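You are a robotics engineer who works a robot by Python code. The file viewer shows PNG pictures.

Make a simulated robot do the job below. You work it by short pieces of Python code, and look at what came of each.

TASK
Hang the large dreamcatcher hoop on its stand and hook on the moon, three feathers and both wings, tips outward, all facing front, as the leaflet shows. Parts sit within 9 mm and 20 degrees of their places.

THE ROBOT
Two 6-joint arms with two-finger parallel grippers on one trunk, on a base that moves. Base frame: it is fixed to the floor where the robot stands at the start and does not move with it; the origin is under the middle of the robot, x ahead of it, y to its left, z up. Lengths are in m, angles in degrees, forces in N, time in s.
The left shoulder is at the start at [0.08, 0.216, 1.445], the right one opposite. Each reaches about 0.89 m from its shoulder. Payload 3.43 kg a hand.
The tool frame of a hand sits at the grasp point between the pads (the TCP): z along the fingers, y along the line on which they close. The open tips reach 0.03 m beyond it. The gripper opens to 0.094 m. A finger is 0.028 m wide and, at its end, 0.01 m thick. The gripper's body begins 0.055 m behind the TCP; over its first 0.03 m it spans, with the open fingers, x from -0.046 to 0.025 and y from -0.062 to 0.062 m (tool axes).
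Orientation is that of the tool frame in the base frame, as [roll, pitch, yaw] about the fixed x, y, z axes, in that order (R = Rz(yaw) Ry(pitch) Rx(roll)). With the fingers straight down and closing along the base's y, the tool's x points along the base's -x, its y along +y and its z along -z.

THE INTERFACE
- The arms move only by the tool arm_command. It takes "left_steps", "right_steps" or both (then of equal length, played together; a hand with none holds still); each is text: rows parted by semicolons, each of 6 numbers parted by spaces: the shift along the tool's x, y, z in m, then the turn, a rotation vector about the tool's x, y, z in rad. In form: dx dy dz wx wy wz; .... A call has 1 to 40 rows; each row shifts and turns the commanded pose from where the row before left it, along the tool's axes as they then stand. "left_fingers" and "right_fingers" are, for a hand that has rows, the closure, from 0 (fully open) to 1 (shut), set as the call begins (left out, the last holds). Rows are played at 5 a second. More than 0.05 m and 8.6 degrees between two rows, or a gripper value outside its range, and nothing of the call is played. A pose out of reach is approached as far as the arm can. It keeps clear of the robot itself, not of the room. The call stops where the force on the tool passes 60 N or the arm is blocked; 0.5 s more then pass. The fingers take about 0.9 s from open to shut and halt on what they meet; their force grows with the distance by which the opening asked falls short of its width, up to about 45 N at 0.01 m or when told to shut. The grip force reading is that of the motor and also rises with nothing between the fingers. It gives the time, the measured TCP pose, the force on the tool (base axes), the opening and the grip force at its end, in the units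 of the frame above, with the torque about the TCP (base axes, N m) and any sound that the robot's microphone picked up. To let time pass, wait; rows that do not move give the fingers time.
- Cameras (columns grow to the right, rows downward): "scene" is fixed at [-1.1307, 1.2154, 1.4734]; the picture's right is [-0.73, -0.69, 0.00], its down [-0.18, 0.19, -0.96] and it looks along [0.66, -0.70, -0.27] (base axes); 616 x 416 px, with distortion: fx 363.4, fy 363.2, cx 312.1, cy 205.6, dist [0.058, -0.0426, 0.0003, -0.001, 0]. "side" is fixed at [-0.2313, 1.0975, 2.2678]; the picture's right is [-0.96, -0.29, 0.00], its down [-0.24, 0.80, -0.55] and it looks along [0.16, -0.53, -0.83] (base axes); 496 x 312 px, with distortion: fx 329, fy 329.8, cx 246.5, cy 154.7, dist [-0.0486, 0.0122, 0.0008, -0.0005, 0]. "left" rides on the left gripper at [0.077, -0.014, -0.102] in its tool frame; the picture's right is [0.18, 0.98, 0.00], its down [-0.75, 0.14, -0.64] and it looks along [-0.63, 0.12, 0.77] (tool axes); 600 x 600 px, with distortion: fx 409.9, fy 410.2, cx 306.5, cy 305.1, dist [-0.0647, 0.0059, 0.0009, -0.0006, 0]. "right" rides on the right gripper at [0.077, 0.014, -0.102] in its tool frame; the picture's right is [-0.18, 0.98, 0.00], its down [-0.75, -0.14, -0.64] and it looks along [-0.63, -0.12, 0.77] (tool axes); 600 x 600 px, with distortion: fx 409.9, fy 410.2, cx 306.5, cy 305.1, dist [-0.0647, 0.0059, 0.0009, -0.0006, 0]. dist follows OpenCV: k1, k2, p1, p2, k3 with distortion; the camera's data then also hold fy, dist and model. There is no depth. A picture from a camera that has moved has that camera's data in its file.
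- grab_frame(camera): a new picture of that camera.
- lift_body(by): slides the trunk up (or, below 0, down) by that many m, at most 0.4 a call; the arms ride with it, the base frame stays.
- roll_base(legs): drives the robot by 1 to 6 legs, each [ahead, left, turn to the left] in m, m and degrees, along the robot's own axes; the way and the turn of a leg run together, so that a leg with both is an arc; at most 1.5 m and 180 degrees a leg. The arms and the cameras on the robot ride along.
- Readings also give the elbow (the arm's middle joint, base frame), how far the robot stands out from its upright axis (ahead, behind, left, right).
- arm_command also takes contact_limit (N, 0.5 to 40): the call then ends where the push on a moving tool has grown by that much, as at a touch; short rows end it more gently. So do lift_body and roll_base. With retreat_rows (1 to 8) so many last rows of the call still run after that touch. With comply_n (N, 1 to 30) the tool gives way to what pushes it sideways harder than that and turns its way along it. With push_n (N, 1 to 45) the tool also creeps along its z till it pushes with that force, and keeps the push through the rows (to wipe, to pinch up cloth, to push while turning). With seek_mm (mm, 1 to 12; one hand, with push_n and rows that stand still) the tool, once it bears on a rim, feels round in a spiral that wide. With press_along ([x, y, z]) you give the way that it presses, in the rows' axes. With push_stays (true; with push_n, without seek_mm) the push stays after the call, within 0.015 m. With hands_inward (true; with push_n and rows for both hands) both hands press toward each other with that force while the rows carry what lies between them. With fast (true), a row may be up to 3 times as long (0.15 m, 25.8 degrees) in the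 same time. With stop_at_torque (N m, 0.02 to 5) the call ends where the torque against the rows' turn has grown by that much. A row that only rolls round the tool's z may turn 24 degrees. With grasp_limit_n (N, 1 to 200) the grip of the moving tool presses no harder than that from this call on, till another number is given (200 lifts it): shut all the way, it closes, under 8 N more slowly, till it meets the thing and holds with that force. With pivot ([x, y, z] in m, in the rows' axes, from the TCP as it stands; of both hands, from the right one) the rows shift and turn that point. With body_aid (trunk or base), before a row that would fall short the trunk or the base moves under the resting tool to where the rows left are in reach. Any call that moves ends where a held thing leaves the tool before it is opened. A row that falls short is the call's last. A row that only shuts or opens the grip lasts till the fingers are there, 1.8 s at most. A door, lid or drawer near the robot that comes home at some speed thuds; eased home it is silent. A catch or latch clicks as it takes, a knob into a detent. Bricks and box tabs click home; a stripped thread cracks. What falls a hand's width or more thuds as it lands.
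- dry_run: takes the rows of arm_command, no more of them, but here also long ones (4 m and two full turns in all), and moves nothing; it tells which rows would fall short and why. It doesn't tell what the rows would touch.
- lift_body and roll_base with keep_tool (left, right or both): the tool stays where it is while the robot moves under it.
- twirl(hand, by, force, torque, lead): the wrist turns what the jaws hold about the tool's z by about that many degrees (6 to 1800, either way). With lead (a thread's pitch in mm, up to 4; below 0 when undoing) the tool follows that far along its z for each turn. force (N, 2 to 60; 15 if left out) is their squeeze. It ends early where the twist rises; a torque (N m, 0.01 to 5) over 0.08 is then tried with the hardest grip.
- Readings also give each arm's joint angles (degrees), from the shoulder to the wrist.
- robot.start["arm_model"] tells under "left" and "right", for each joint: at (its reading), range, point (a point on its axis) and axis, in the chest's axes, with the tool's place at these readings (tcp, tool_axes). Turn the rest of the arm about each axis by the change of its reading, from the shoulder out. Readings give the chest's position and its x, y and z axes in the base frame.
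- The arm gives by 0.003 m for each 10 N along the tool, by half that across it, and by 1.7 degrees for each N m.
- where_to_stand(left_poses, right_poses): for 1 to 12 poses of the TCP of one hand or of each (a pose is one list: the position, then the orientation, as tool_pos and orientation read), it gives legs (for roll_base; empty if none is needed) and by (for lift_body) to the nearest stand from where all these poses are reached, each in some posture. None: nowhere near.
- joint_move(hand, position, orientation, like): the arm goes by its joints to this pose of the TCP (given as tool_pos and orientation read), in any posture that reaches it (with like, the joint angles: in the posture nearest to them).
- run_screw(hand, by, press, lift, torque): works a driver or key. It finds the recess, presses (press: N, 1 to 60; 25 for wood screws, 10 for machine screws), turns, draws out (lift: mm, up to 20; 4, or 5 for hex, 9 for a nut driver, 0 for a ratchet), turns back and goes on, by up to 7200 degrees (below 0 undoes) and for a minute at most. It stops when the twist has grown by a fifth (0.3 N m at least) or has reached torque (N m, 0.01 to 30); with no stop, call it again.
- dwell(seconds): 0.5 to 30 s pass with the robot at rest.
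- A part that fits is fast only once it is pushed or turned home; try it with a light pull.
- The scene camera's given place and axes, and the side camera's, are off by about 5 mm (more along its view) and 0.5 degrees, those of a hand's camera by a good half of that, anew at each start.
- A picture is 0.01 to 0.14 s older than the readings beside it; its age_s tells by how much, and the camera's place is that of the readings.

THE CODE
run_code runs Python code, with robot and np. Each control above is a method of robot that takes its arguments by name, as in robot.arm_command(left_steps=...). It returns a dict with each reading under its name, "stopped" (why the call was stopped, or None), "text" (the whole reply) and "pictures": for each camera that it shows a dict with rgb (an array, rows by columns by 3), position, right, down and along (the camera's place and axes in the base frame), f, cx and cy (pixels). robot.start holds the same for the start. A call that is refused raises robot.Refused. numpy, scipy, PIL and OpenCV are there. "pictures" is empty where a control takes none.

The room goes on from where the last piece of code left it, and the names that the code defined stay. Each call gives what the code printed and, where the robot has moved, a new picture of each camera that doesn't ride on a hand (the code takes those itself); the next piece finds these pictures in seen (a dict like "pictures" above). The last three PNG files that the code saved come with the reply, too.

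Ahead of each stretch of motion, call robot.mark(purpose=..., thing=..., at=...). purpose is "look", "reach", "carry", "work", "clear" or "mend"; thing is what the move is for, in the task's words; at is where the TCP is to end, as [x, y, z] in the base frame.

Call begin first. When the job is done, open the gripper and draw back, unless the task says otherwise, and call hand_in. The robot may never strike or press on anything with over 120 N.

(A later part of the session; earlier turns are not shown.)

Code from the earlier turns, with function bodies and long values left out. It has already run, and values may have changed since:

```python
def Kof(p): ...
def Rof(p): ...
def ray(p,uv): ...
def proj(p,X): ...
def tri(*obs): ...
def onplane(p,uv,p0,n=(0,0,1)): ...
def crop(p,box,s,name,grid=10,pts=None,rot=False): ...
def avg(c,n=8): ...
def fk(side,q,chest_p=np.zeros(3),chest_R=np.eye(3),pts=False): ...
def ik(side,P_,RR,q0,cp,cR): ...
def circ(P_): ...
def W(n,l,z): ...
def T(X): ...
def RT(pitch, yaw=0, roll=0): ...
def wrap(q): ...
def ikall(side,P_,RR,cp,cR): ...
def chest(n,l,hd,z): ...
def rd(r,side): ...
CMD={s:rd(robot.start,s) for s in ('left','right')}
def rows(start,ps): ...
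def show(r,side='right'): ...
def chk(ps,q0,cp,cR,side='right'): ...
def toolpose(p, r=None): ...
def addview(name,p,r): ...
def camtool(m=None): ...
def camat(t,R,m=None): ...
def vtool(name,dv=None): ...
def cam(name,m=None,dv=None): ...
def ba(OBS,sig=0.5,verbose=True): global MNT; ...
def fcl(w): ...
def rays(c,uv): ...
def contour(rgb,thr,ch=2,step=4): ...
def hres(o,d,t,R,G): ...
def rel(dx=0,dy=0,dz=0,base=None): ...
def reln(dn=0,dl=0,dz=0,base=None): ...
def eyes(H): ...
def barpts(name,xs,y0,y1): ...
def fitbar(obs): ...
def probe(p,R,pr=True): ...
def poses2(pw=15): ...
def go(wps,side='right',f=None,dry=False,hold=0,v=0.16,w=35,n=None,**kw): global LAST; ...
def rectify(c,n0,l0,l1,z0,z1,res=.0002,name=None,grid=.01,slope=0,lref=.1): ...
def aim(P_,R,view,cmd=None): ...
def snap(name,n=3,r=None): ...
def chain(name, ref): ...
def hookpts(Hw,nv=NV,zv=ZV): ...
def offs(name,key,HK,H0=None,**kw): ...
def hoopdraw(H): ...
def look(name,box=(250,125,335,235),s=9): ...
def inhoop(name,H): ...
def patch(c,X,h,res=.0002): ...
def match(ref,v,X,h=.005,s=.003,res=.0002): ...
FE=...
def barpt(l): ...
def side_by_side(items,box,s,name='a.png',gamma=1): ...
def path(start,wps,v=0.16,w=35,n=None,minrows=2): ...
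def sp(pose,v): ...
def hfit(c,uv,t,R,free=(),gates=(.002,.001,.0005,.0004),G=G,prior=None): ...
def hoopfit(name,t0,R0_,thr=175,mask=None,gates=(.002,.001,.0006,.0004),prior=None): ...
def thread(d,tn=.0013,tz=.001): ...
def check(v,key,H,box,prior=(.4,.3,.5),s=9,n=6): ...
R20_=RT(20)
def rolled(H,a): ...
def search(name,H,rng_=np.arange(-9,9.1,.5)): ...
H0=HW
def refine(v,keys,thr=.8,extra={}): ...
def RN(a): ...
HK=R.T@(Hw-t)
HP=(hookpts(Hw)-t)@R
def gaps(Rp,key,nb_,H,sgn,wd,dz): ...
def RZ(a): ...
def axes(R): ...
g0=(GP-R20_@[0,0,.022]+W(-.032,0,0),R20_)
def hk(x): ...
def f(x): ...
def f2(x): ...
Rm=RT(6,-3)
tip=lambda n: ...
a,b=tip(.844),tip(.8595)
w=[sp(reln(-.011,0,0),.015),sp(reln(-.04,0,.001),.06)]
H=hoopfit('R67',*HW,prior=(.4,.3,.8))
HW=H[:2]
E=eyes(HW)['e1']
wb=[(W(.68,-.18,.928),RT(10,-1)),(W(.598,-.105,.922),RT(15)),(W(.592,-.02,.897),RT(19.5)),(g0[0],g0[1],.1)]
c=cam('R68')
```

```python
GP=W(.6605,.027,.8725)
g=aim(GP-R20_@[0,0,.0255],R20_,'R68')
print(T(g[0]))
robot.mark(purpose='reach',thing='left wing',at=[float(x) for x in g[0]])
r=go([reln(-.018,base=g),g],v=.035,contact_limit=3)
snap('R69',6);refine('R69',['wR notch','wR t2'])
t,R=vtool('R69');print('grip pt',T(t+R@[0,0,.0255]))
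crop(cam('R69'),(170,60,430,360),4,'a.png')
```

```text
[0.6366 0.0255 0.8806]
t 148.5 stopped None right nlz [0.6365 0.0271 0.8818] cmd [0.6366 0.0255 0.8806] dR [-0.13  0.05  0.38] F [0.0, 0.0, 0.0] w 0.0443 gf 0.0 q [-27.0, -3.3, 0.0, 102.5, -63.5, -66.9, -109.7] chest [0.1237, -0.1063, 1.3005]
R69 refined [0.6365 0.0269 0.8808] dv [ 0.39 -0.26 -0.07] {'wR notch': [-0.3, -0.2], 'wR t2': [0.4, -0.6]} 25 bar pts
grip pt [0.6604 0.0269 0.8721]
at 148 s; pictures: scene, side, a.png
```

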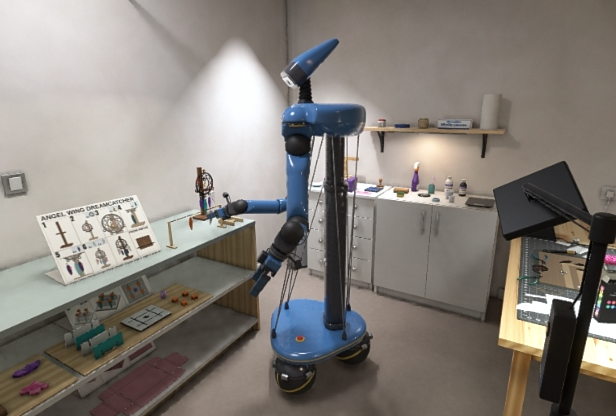

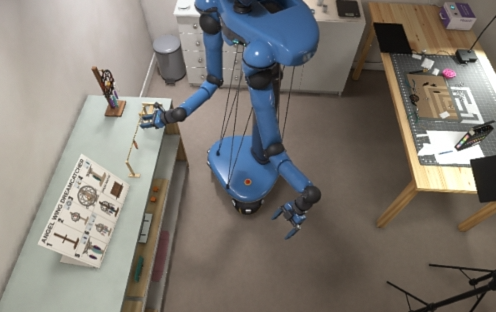

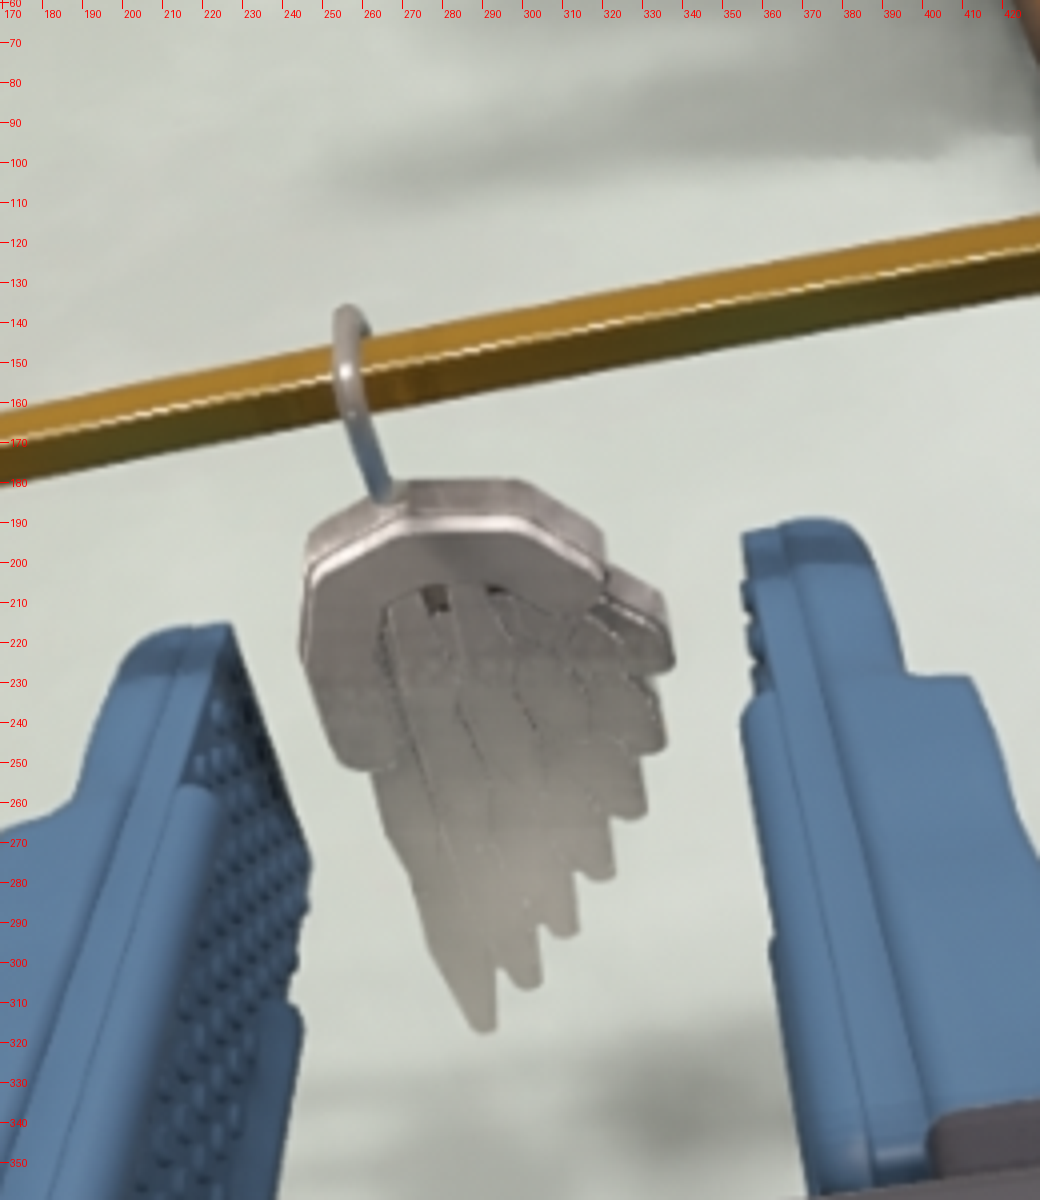

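```python
c=cam('R69');t,R=vtool('R69')
for u in [(227.5,215.5),(247,275),(245,311),(223,256)]:
    X=onplane(c,u,t+R@[0,-.02215,0],R[:,1]);print(u,np.round(R.T@(X-t)*1e3,1))
for nm,X in dict(lobe=W(.6605,.0112,.881),sh1=W(.6605,.0427,.874),sh2=W(.6605,.0427,.880)).items(): print(nm,np.round(R.T@(X-t)*1e3,1),proj(c,X))
```

```text
(227.5, 215.5) [ 14.5 -22.2  27.4]
(247, 275) [-11.1 -22.1  26.5]
(245, 311) [-15.1 -22.1   9.8]
(223, 256) [  9.9 -22.2   8.5]
lobe [ 8.4 15.6 22.6] [[337.5429 219.538 ]]
sh1 [  1.7 -15.9  24.9] [[253.6366 246.8591]]
sh2 [  7.4 -15.9  22.9] [[248.79   236.5301]]
at 148 s; pictures: none, as the robot has not moved
```

```python
r=go([CMD['right']],f=1.0,n=1,grasp_limit_n=10)
snap('R70',8);refine('R70',[])
def sethook(v,l):
    global HK,HP
    Hw=barpt(l);t,R=vtool(v);HK=R.T@(Hw-t);HP=(hookpts(Hw)-t)@R;print('HK',HK)
sethook('R70',.0297)
side_by_side([('R69',None),('R70',None),('R70',proj(camtool(),HP))],(235,125,295,205),9,gamma=.8)
crop(cam('R70'),(170,60,430,360),4,'b.png')
```

```text
t 149.8 stopped None right nlz [0.6357 0.0274 0.8807] cmd [0.6366 0.0255 0.8806] dR [-0.22  0.15  0.41] F [0.1, -0.4, -0.5] w 0.0317 gf 9.7 q [-27.0, -3.2, 0.0, 102.4, -63.5, -67.0, -109.8] chest [0.1236, -0.1063, 1.3005]
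R70 refined [0.6365 0.0278 0.881 ] dv [ 0.13 -0.    0.17] {} 25 bar pts
HK [ 0.0386 -0.0021  0.0114]
at 150 s; pictures: scene, side, a.png, b.png
```

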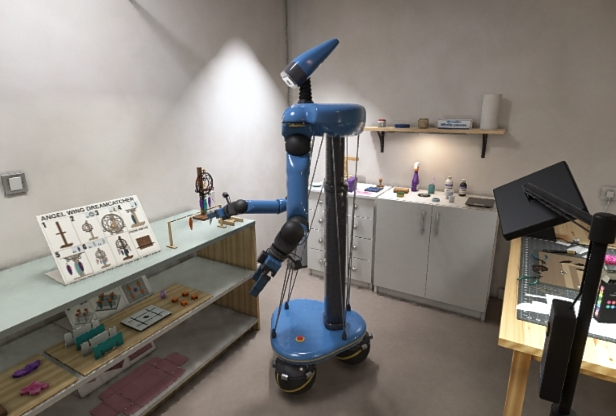

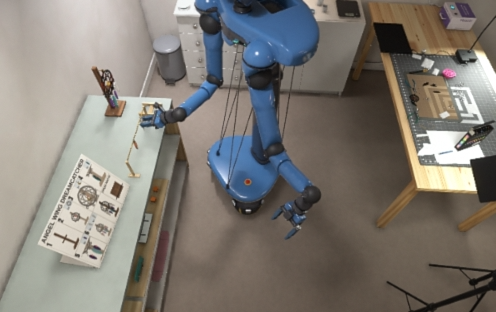

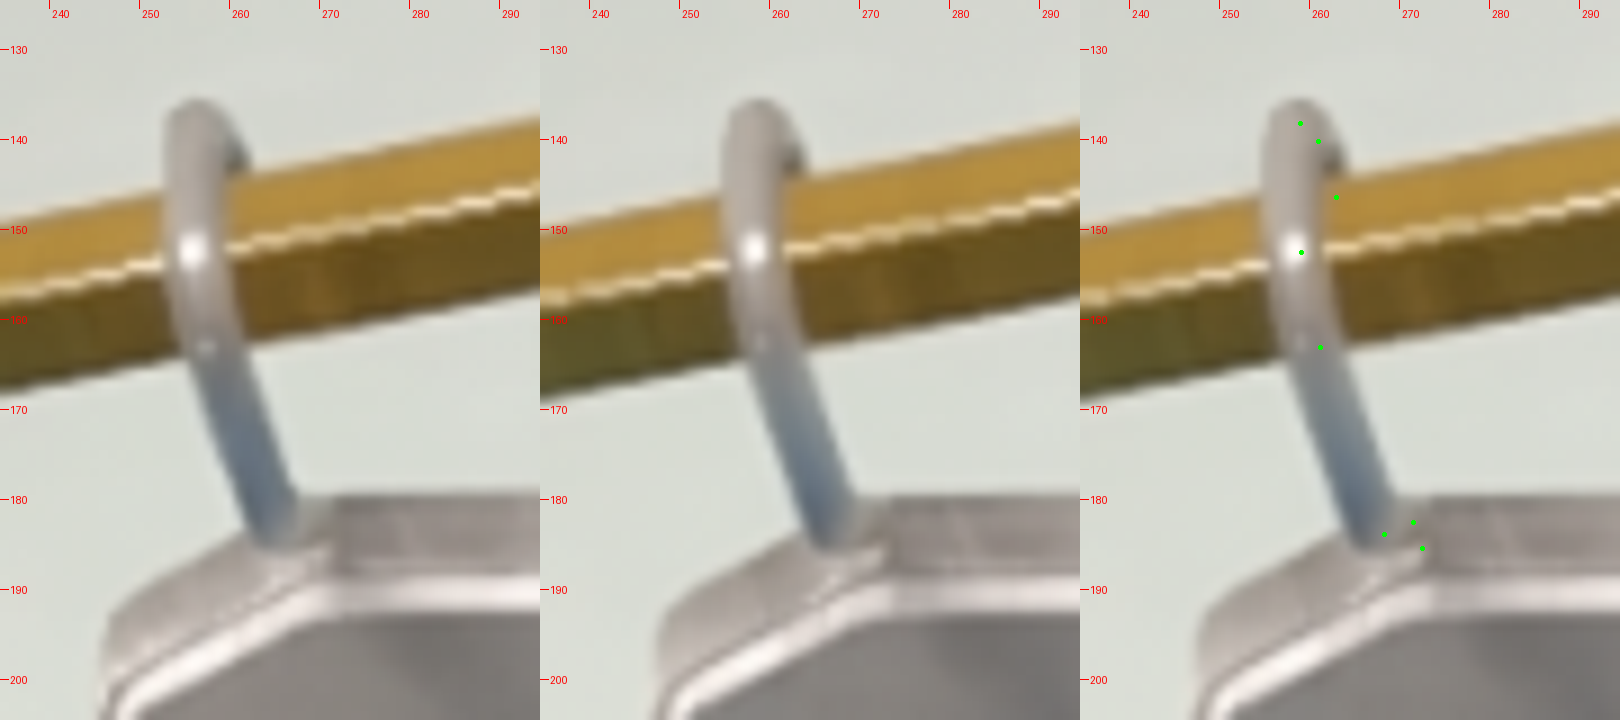

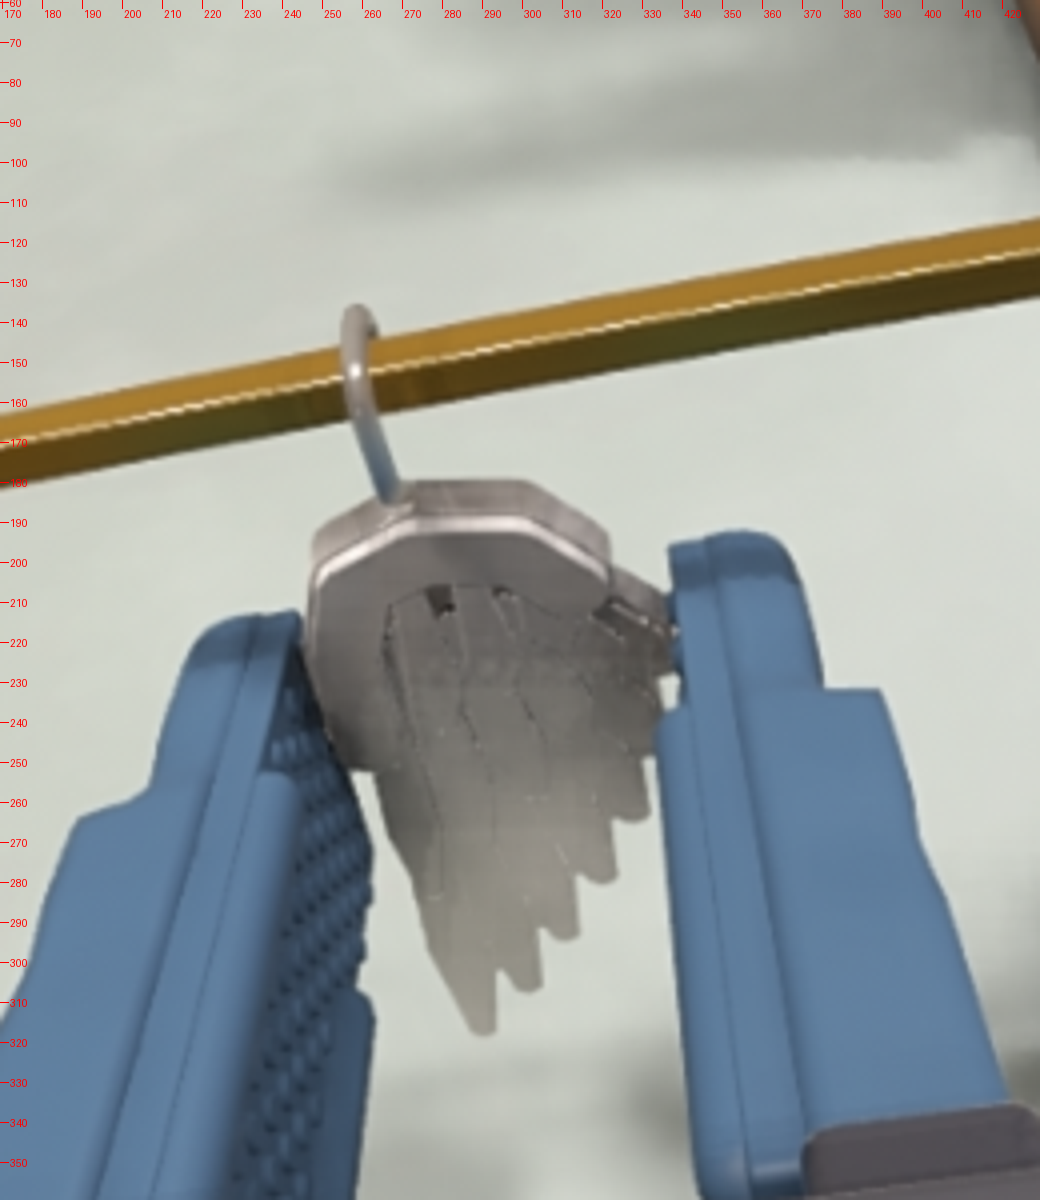

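```python
sethook('R70',.0299)
E=eyes(HW)['e5'];print('E',T(E))
for lean in (12,15,18):
  for yaw in (0,5):
    Rp=RZ(yaw)@RN(lean)@R20_
    print(lean,yaw,gaps(Rp,'e5','e4',HW,+1,.0317,.001),gaps(Rp,'e5','e4',HW,+1,.037,.007),'TCP',T(E-Rp@HK),'wrist@.175',T(E+W(0,0,-.007)-Rp@HK-Rp[:,2]*.187))
robot.mark(purpose='carry',thing='left wing',at=[float(x) for x in E-Rp@HK])
r=go([reln(0,0,.006)],v=.02,contact_limit=3)
snap('R71',6);refine('R71',[])
t,R=vtool('R71');print('hook-bar',T(t+R@HK-barpt(.0299))*1e3)
side_by_side([('R70',None),('R71',None),('R71',proj(camtool(),HP))],(235,125,295,205),9,gamma=.8)
```

```text
HK [ 0.0386 -0.0023  0.0114]
E [ 0.8586 -0.0595  0.9742]
12 0 [0.2 9.9 7.4] [-1.7 13.8  2.9] TCP [ 0.8347 -0.055   0.9421] wrist@.175 [ 0.6589 -0.0683  0.9976]
12 5 [ 0.2 10.   6.6] [-1.7 13.8  2.1] TCP [ 0.8344 -0.0571  0.9421] wrist@.175 [ 0.6605 -0.0857  0.9976]
15 0 [ 1.6 11.8 10.2] [ 0.4 15.8  5.7] TCP [ 0.8347 -0.0534  0.9423] wrist@.175 [ 0.6589 -0.0699  0.9971]
15 5 [ 1.6 11.9  9.4] [ 0.4 15.8  4.9] TCP [ 0.8342 -0.0555  0.9423] wrist@.175 [ 0.6606 -0.0873  0.9971]
18 0 [ 3.2 13.7 12.9] [ 2.5 17.7  8.2] TCP [ 0.8347 -0.0517  0.9427] wrist@.175 [ 0.6589 -0.0715  0.9965]
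18 5 [ 3.2 13.8 12.2] [ 2.6 17.8  7.7] TCP [ 0.8341 -0.0538  0.9427] wrist@.175 [ 0.6607 -0.0888  0.9965]
t 150.9 stopped None right nlz [0.6359 0.0264 0.8875] cmd [0.6366 0.0255 0.8866] dR [-0.23  0.05  0.38] F [-0.7, -0.2, -1.3] w 0.0317 gf 9.3 q [-27.0, -3.2, 0.0, 103.4, -63.1, -67.5, -110.8] chest [0.1237, -0.1063, 1.3005]
R71 refined [0.6364 0.0266 0.8866] dv [-0.34  0.01 -0.45] {} 28 bar pts
hook-bar [-0.0382 -1.1453  5.5641]
at 151 s; pictures: scene, side, a.png
```

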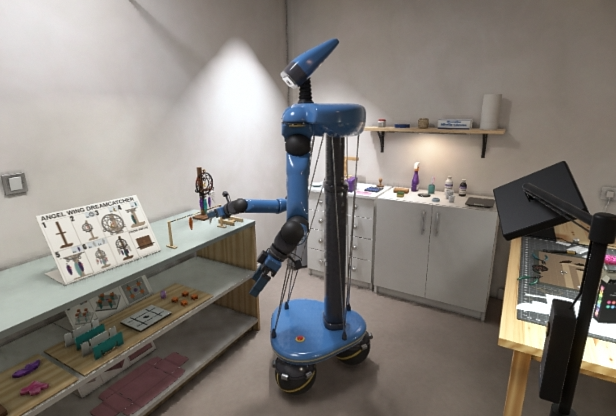

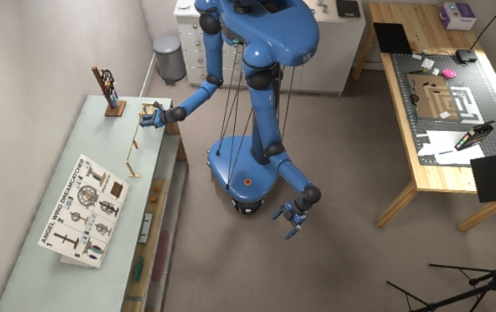

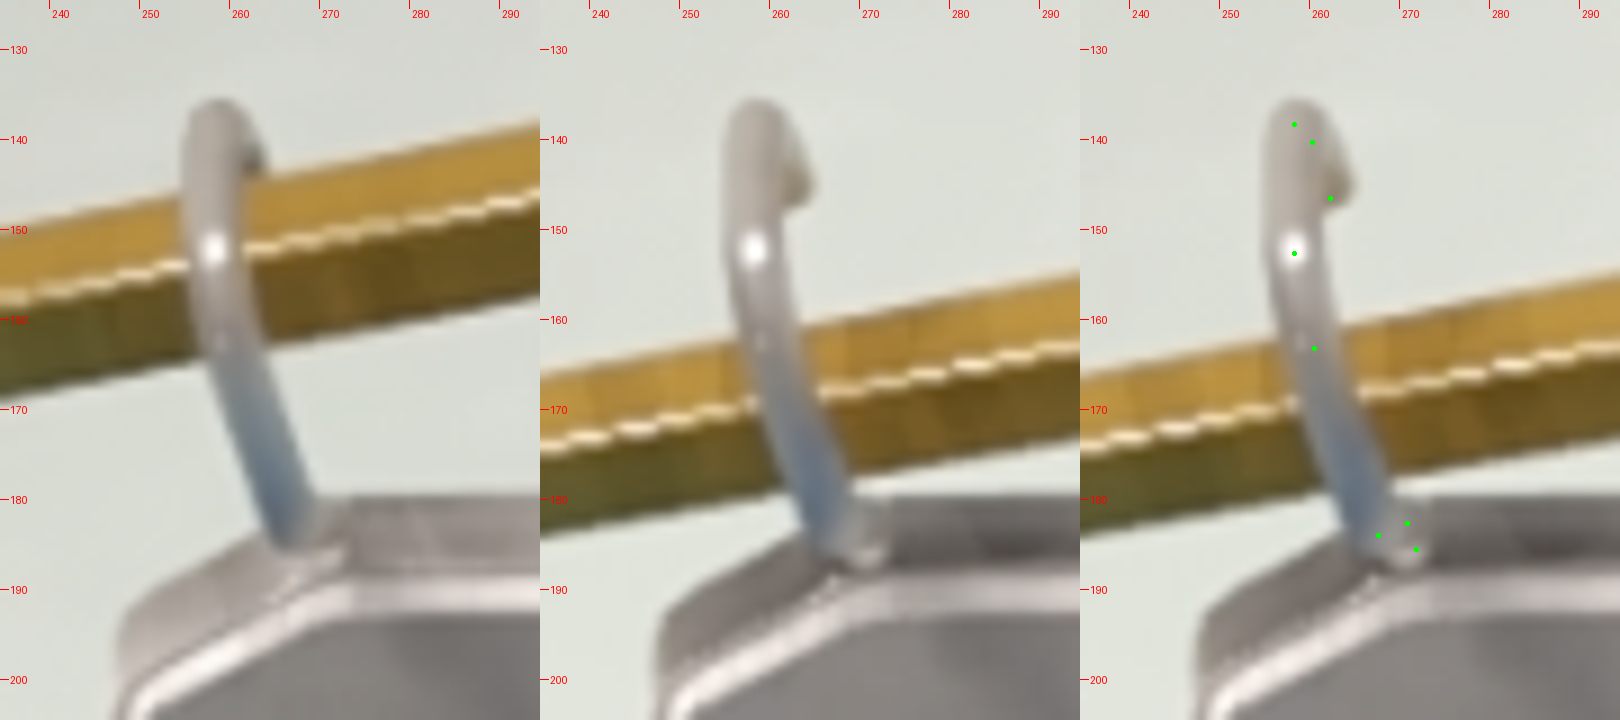

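```python
from matplotlib.path import Path as MP
```

```text
Traceback (most recent call last):
  File "code99", line 1, in <module>
    from matplotlib.path import Path as MP
ModuleNotFoundError: No module named 'matplotlib'
at 151 s; pictures: none, as the robot has not moved
```

```python
def dens(P,n=8): 
    P=np.array(P,float);return np.vstack([np.linspace(a,b,n,endpoint=False) for a,b in zip(P,P[1:])]+[P[-1:]])
# inner outline of left wing (mm, relative to hook ref; l left positive)
px=[(343,222),(418,238),(458,290),(458,325),(490,370),(492,425),(483,434),(470,436),(474,512),(465,524),(451,526),(450,598),(438,607),(416,602),(412,680),(402,689),(378,672),(368,760),(355,770),(333,745),(318,845),(305,853),(283,810),(258,920)]
wing=dens([(70-x*.12-29.7,930-y*.12-913.4-.6) for x,y in px])
# left outline of purple e4 relative to its eyelet centre (from R67 rectified)
px=[(45,455),(30,470),(28,505),(18,545),(12,590),(6,640),(6,700),(12,780),(25,850),(60,925)]
pur=dens([(-80-x*.15+90.3,990-y*.15-938.8) for x,y in px])
EL=eyes(H0);e5=T(EL['e5'])[1:]*1e3;e4=T(EL['e4'])[1:]*1e3;print(e5,e4)
ring=e4+8.35*np.c_[np.cos(np.linspace(0,6.28,40)),np.sin(np.linspace(0,6.28,40))]
def finger(top,lean):
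    a=np.radians(lean);dn=np.array([np.sin(a),-np.cos(a)]);out=np.array([-np.cos(a),-np.sin(a)])
    return top,dn,out
def sd(P,top,lean,th=10.5,h=27):
    top,dn,out=finger(top,lean);u=(P-top)@dn;v=(P-top)@out
    du=np.abs(u-h/2)-h/2;dv=np.abs(v-th/2)-th/2
    return (np.hypot(np.maximum(du,0),np.maximum(dv,0))+np.minimum(np.maximum(du,dv),0)).min()
Wn=wing+e5+[0,-6.5]
for lean in (10,17):
  for z in (934,928,922,916,910,904):
    best=max((min(sd(Wn,np.array([l,z]),lean),sd(np.vstack([pur+e4,ring]),np.array([l,z]),lean)),l) for l in np.arange(-95,-70,.25))
    print(lean,z,np.round(best,1))
Rp=RZ(4)@RN(17)@R20_;E=eyes(HW)['e5']
tp=E+W(0,0,-.0065)-Rp@HK;print('seated TCP',T(tp),'inner pad top at release',T(tp+Rp@[.014,.0195,.0204]))
pre=aim(E+W(-.025,0,-.001)-Rp@HK,Rp,'R71');lp=T(pre[0])[1];print(T(pre[0]))
wps=[sp(reln(-.012,0,.0007),.025),sp(reln(-.032,-.002,.008),.07),(W(.596,.012,.95),R20_),(W(.612,-.012,1.0),RZ(1)@RN(3)@R20_),(W(.68,-.04,1.012),RZ(3)@RN(10)@R20_),(W(.765,lp+.001,.975),Rp),(pre[0]+W(-.012,0,.002),Rp,.1),(pre[0],Rp,.05)]
ps=go(wps,v=.16,dry=True)
tipT=np.array([-.0456,-.0121,.0434])
t,R=vtool('R71');tipT=R.T@(t+R@HK+W(0,.0105,-.088)-t)
for p_,R_ in ps: print(np.round(T(p_),3),'tip',np.round(T(p_+R_@tipT),3),'hook',np.round(T(p_+R_@HK),3))
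```

```text
[-68.4863 968.3606] [-101.8246  935.5311]
10 934 [  2.2 -70.2]
10 928 [  1.1 -70.2]
10 922 [  0.1 -86.2]
10 916 [  0.3 -85.2]
10 910 [  0.7 -83.8]
10 904 [  1.5 -82. ]
17 934 [  5.3 -70.2]
17 928 [  2.2 -70.2]
17 922 [ -0.1 -70.2]
17 916 [  0.3 -85.5]
17 910 [  0.6 -84. ]
17 904 [  1.6 -82. ]
seated TCP [ 0.8342 -0.0539  0.9361] inner pad top at release [ 0.8595 -0.0727  0.9363]
[ 0.8094 -0.055   0.9416]
19 rows every row is in reach
[0.636 0.026 0.887] tip [0.66  0.038 0.831] hook [0.66  0.028 0.919]
[0.634 0.026 0.887] tip [0.658 0.038 0.831] hook [0.658 0.028 0.919]
[0.628 0.026 0.887] tip [0.652 0.038 0.831] hook [0.652 0.028 0.919]
[0.619 0.025 0.888] tip [0.643 0.038 0.833] hook [0.643 0.028 0.921]
[0.605 0.024 0.894] tip [0.629 0.036 0.838] hook [0.629 0.026 0.926]
[0.599 0.02  0.916] tip [0.623 0.032 0.86 ] hook [0.623 0.022 0.948]
[0.596 0.012 0.95 ] tip [0.62  0.024 0.895] hook [0.62  0.014 0.983]
[ 0.602 -0.     0.982] tip [0.626 0.014 0.927] hook [0.626 0.001 1.014]
[ 0.614 -0.014  1.001] tip [0.637 0.003 0.946] hook [ 0.638 -0.013  1.034]
[ 0.639 -0.027  1.008] tip [ 0.662 -0.007  0.954] hook [ 0.663 -0.027  1.041]
[ 0.671 -0.038  1.012] tip [ 0.694 -0.015  0.959] hook [ 0.695 -0.039  1.044]
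[ 0.7   -0.045  1.009] tip [ 0.723 -0.02   0.957] hook [ 0.725 -0.047  1.041]
[ 0.731 -0.05   0.996] tip [ 0.753 -0.023  0.945] hook [ 0.755 -0.054  1.028]
[ 0.758 -0.054  0.98 ] tip [ 0.78  -0.024  0.93 ] hook [ 0.782 -0.059  1.012]
[ 0.775 -0.054  0.966] tip [ 0.797 -0.025  0.916] hook [ 0.8   -0.06   0.997]
[ 0.789 -0.055  0.95 ] tip [ 0.811 -0.025  0.9  ] hook [ 0.813 -0.061  0.981]
[ 0.8   -0.055  0.943] tip [ 0.822 -0.025  0.893] hook [ 0.825 -0.061  0.975]
[ 0.807 -0.055  0.942] tip [ 0.829 -0.025  0.892] hook [ 0.832 -0.061  0.973]
[ 0.809 -0.055  0.942] tip [ 0.831 -0.025  0.892] hook [ 0.834 -0.061  0.973]
at 151 s; pictures: scene, side
```

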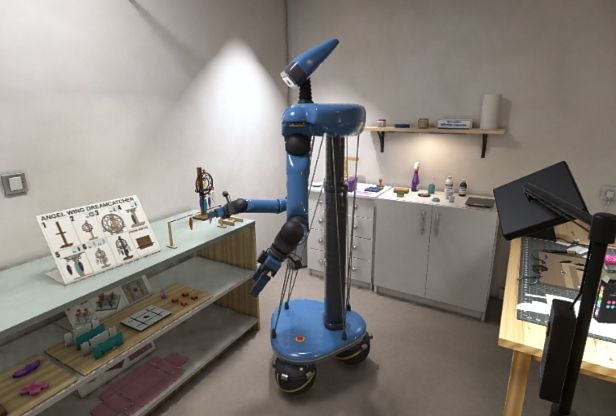

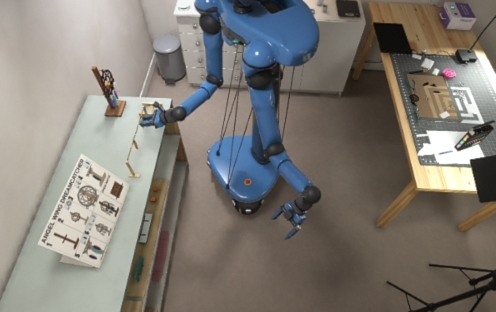

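```python
robot.mark(purpose='carry',thing='left wing',at=[float(x) for x in pre[0]])
r=go(wps,v=.16)
d,H=check('R72','e5',HW,(215,65,300,195),prior=(.4,.3,.8),s=8)
crop(cam('R72'),(120,0,520,400),3,'b.png')
```

```text
t 155.1 stopped None right nlz [ 0.8094 -0.0536  0.941 ] cmd [ 0.8094 -0.055   0.9416] dR [-0.2   0.23 -0.07] F [0.2, 0.2, -0.5] w 0.0317 gf 9.9 q [5.9, 5.0, 0.0, 103.5, -26.9, -41.6, -135.2] chest [0.1237, -0.1063, 1.3005]
R72 hoop [ 0.8577 -0.1302  1.0042] rot [0.01 0.34 4.61] sd 0.139 [  0   0   0   0   0   0   0  19   0  37  42  93  72 117  99 212  26]
eyelet [ 0.8579 -0.0588  0.9733] minus hook ref (mm n,l,z) [24.01  0.22 -0.52]
at 155 s; pictures: scene, side, a.png, b.png
```

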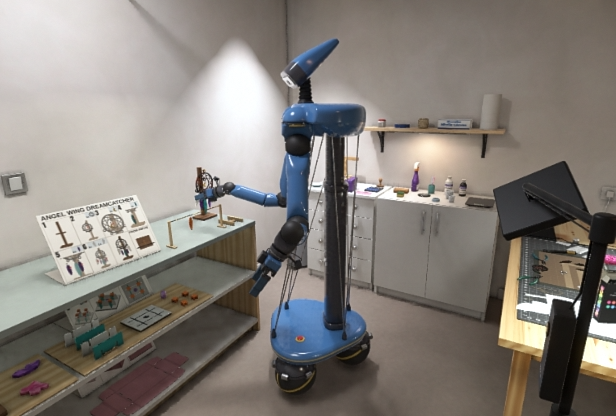

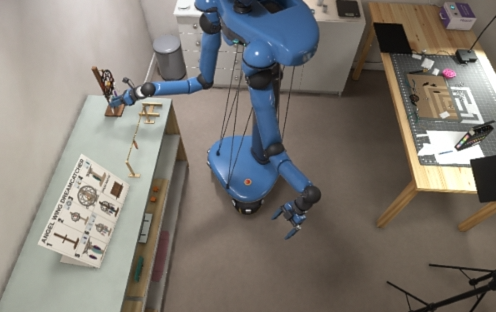

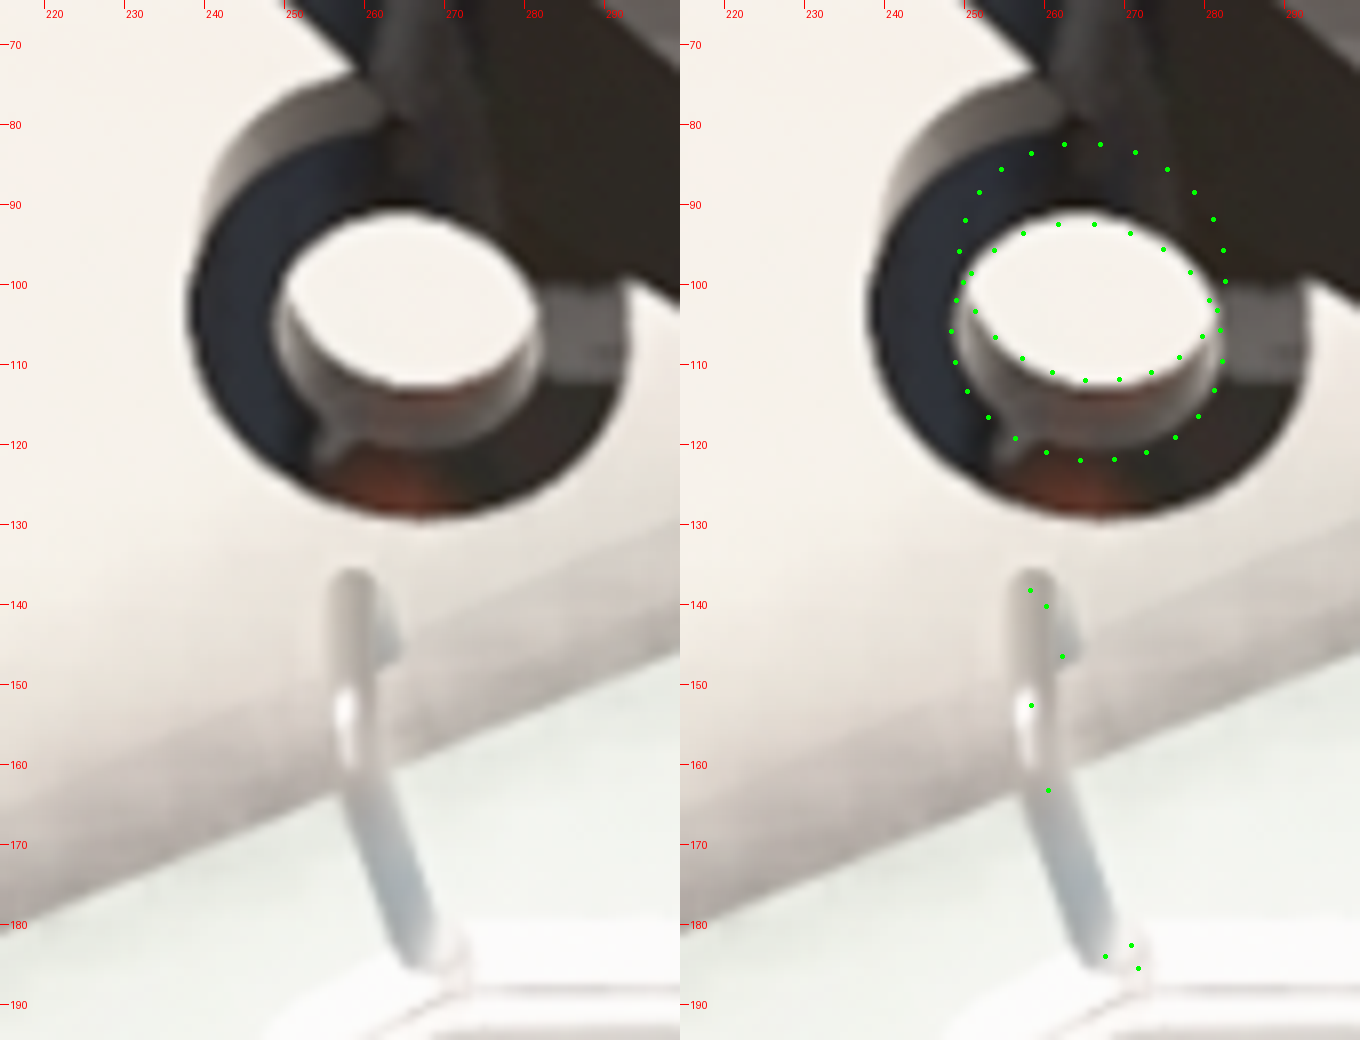

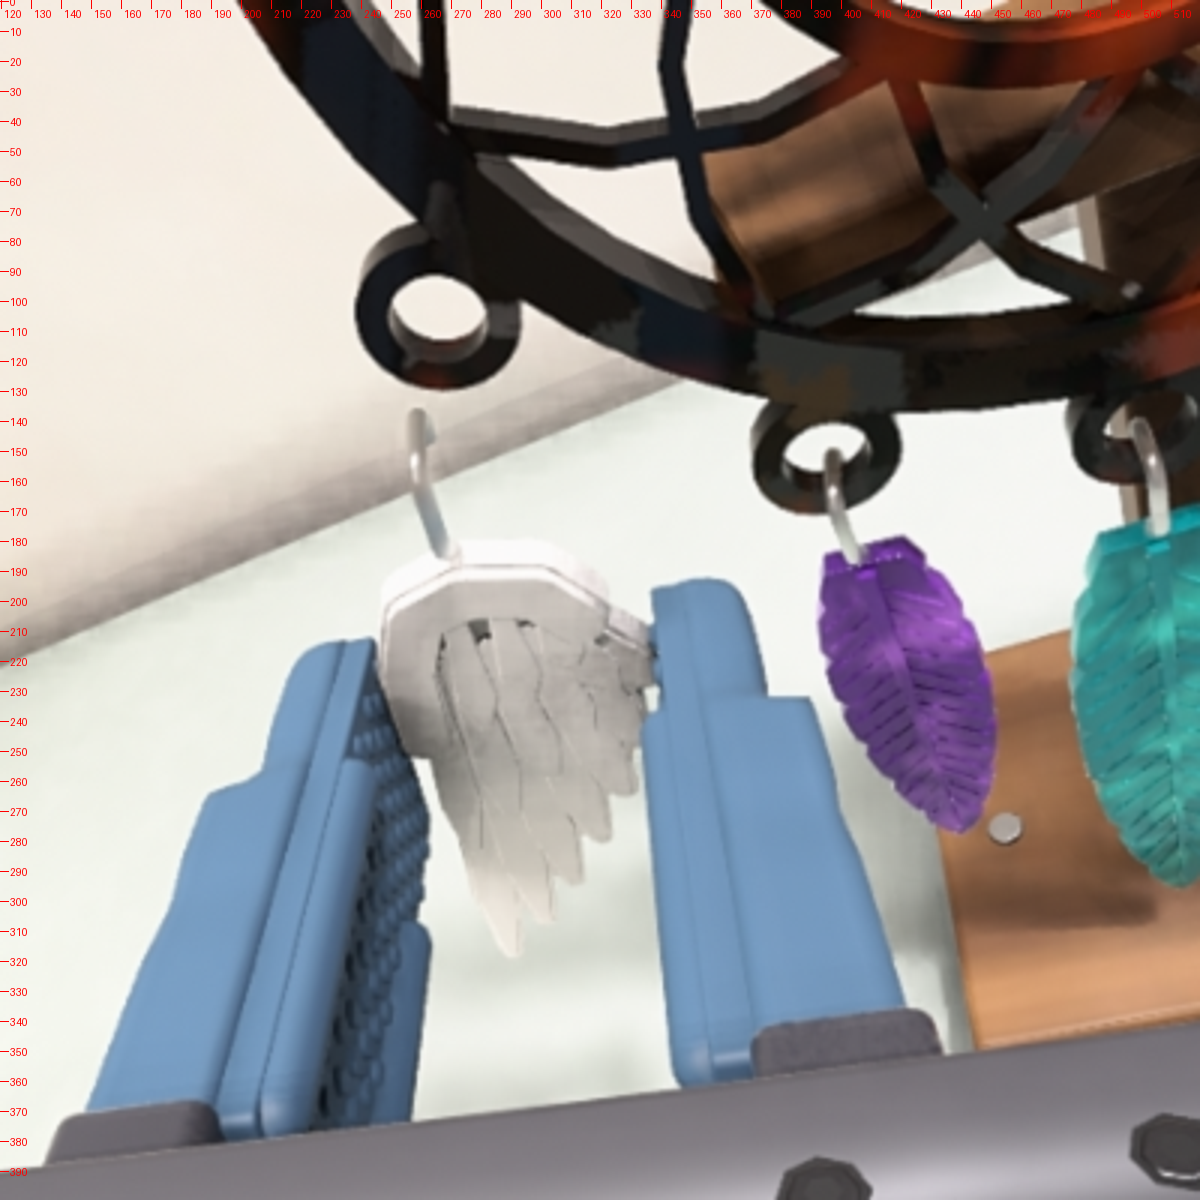

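```python
HW=H
w=[reln(.009,d[1]+.0003,d[2]-.0007),reln(d[0]-.0008,d[1]+.0003,d[2]-.0007)]
robot.mark(purpose='carry',thing='left wing',at=[float(x) for x in w[-1][0]])
r=go(w,v=.03,contact_limit=3)
d,H=check('R73','e5',HW,(215,95,300,205),prior=(.4,.3,.8),s=9)
crop(cam('R73'),(120,0,520,400),3,'b.png')
```

```text
t 156.6 stopped None right nlz [ 0.8313 -0.0538  0.9405] cmd [ 0.8326 -0.0545  0.9404] dR [-0.3   0.23 -0.07] F [0.6, 0.3, 0.7] w 0.0317 gf 9.9 q [7.4, 8.1, 0.0, 99.4, -25.5, -40.0, -136.4] chest [0.1238, -0.1062, 1.3005]
R73 hoop [ 0.856  -0.1316  1.0049] rot [-0.5   1.2   4.93] sd 0.187 [  0   0   0   0   0   0   0   0   0  32  26  92  68  89 219 179  73]
eyelet [ 0.8573 -0.06    0.9745] minus hook ref (mm n,l,z) [ 1.   -0.06  1.93]
at 157 s; pictures: scene, side, a.png, b.png
```

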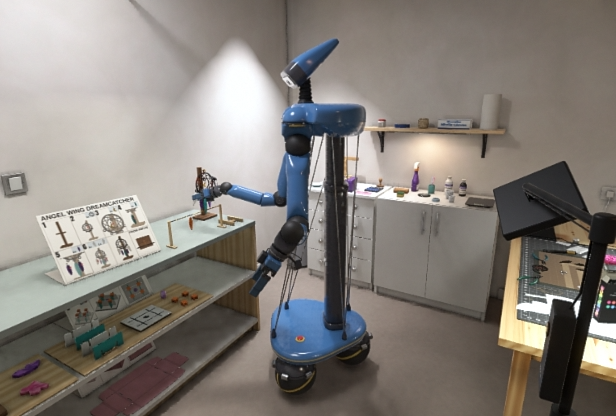

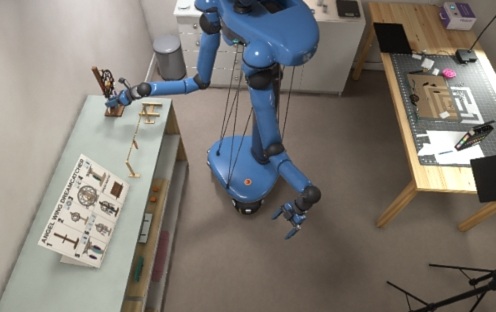

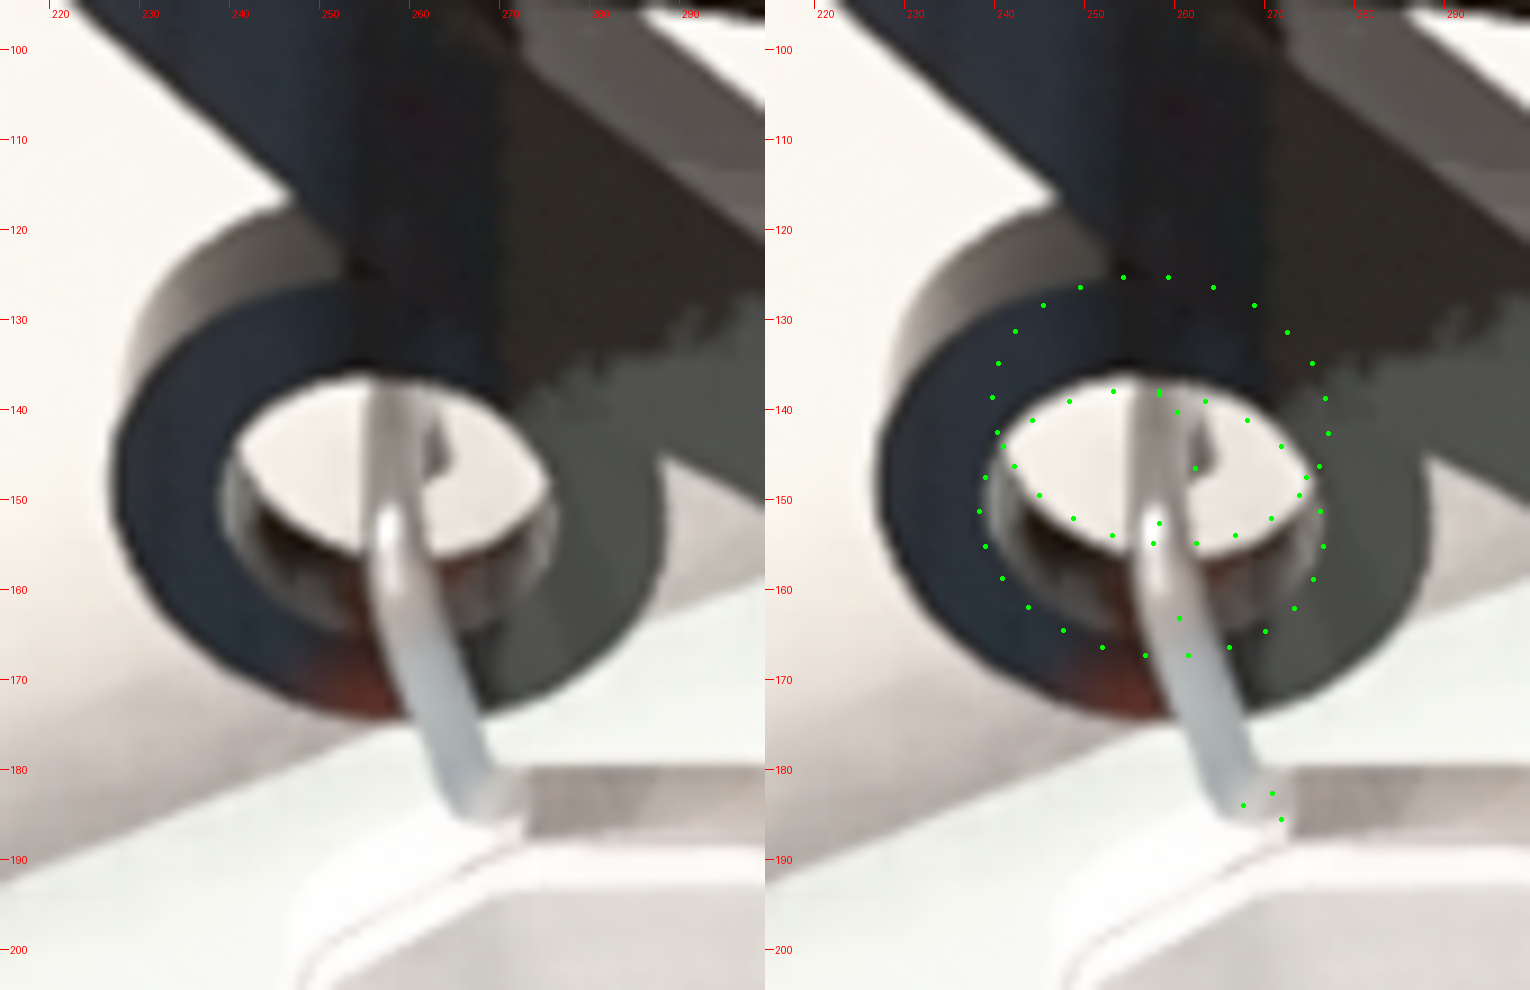

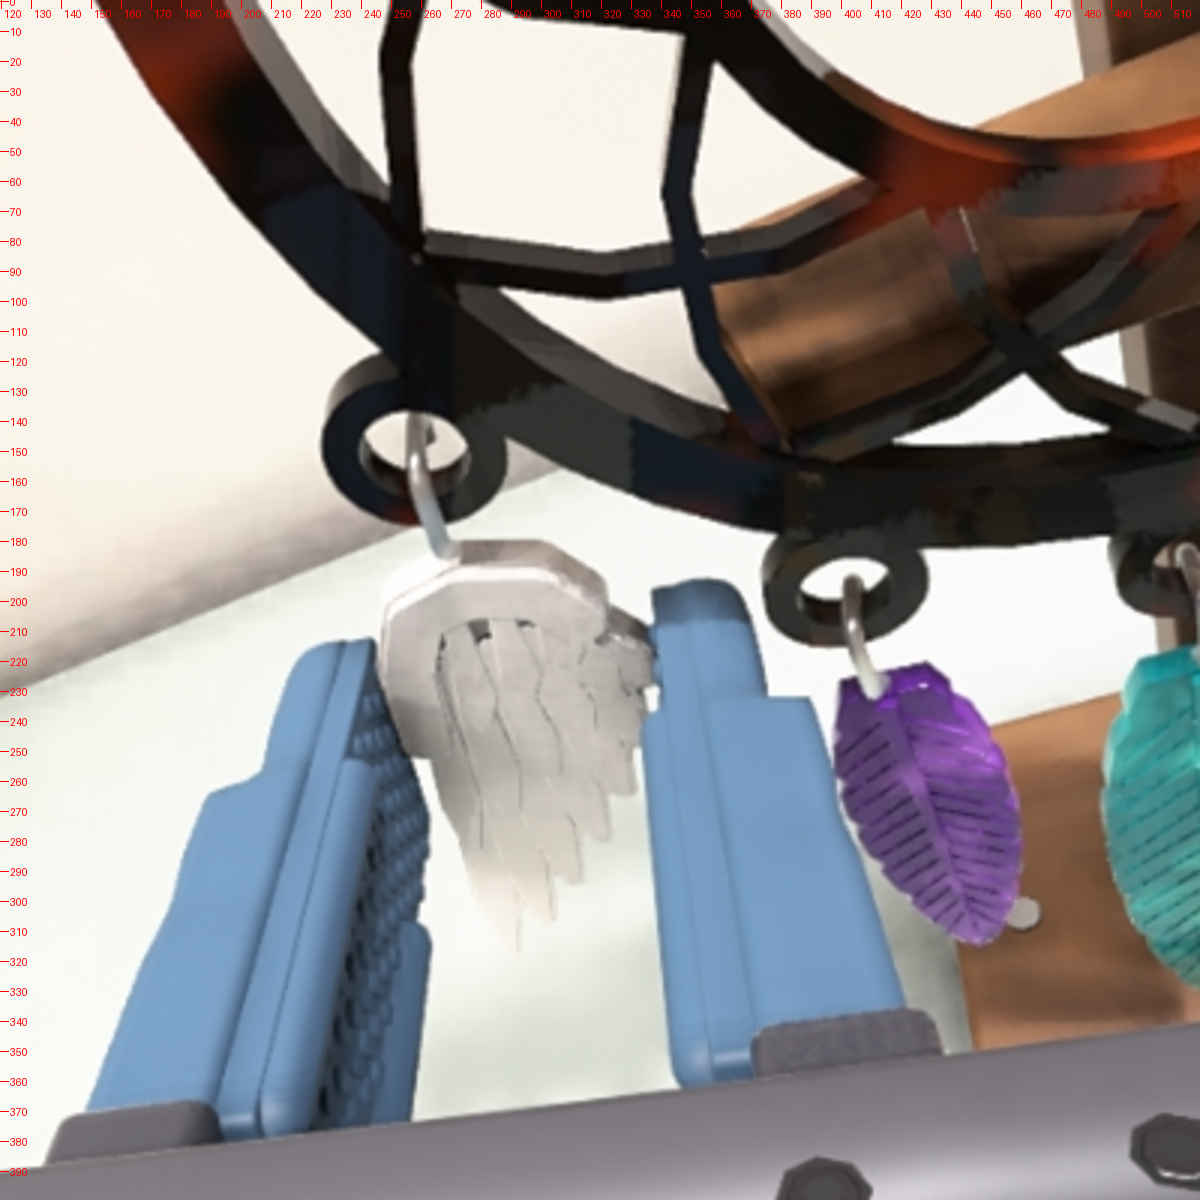

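```python
w=[reln(0.0002,0.0005,-.0046)]
robot.mark(purpose='carry',thing='left wing',at=[float(x) for x in w[-1][0]])
r=go(w,v=.012,contact_limit=2.0)
d,H=check('R74','e5',HW,(215,85,300,195),prior=(.4,.3,.8),s=9)
crop(cam('R74'),(120,0,520,400),3,'b.png')
```

```text
t 157.8 stopped None right nlz [ 0.8323 -0.0525  0.9375] cmd [ 0.8328 -0.054   0.9358] dR [-0.2   0.23 -0.07] F [0.8, 0.4, 0.2] w 0.0317 gf 9.8 q [7.4, 8.1, 0.0, 98.7, -25.8, -39.4, -136.0] chest [0.1237, -0.1063, 1.3005]
R74 hoop [ 0.8575 -0.1304  1.005 ] rot [-0.1   0.37  4.52] sd 0.159 [  0   0   0   0   0   0   0   0   0  32  39  93  68  76 125 228  65]
eyelet [ 0.8578 -0.059   0.974 ] minus hook ref (mm n,l,z) [ 0.56 -0.44  4.69]
at 158 s; pictures: scene, side, a.png, b.png
```

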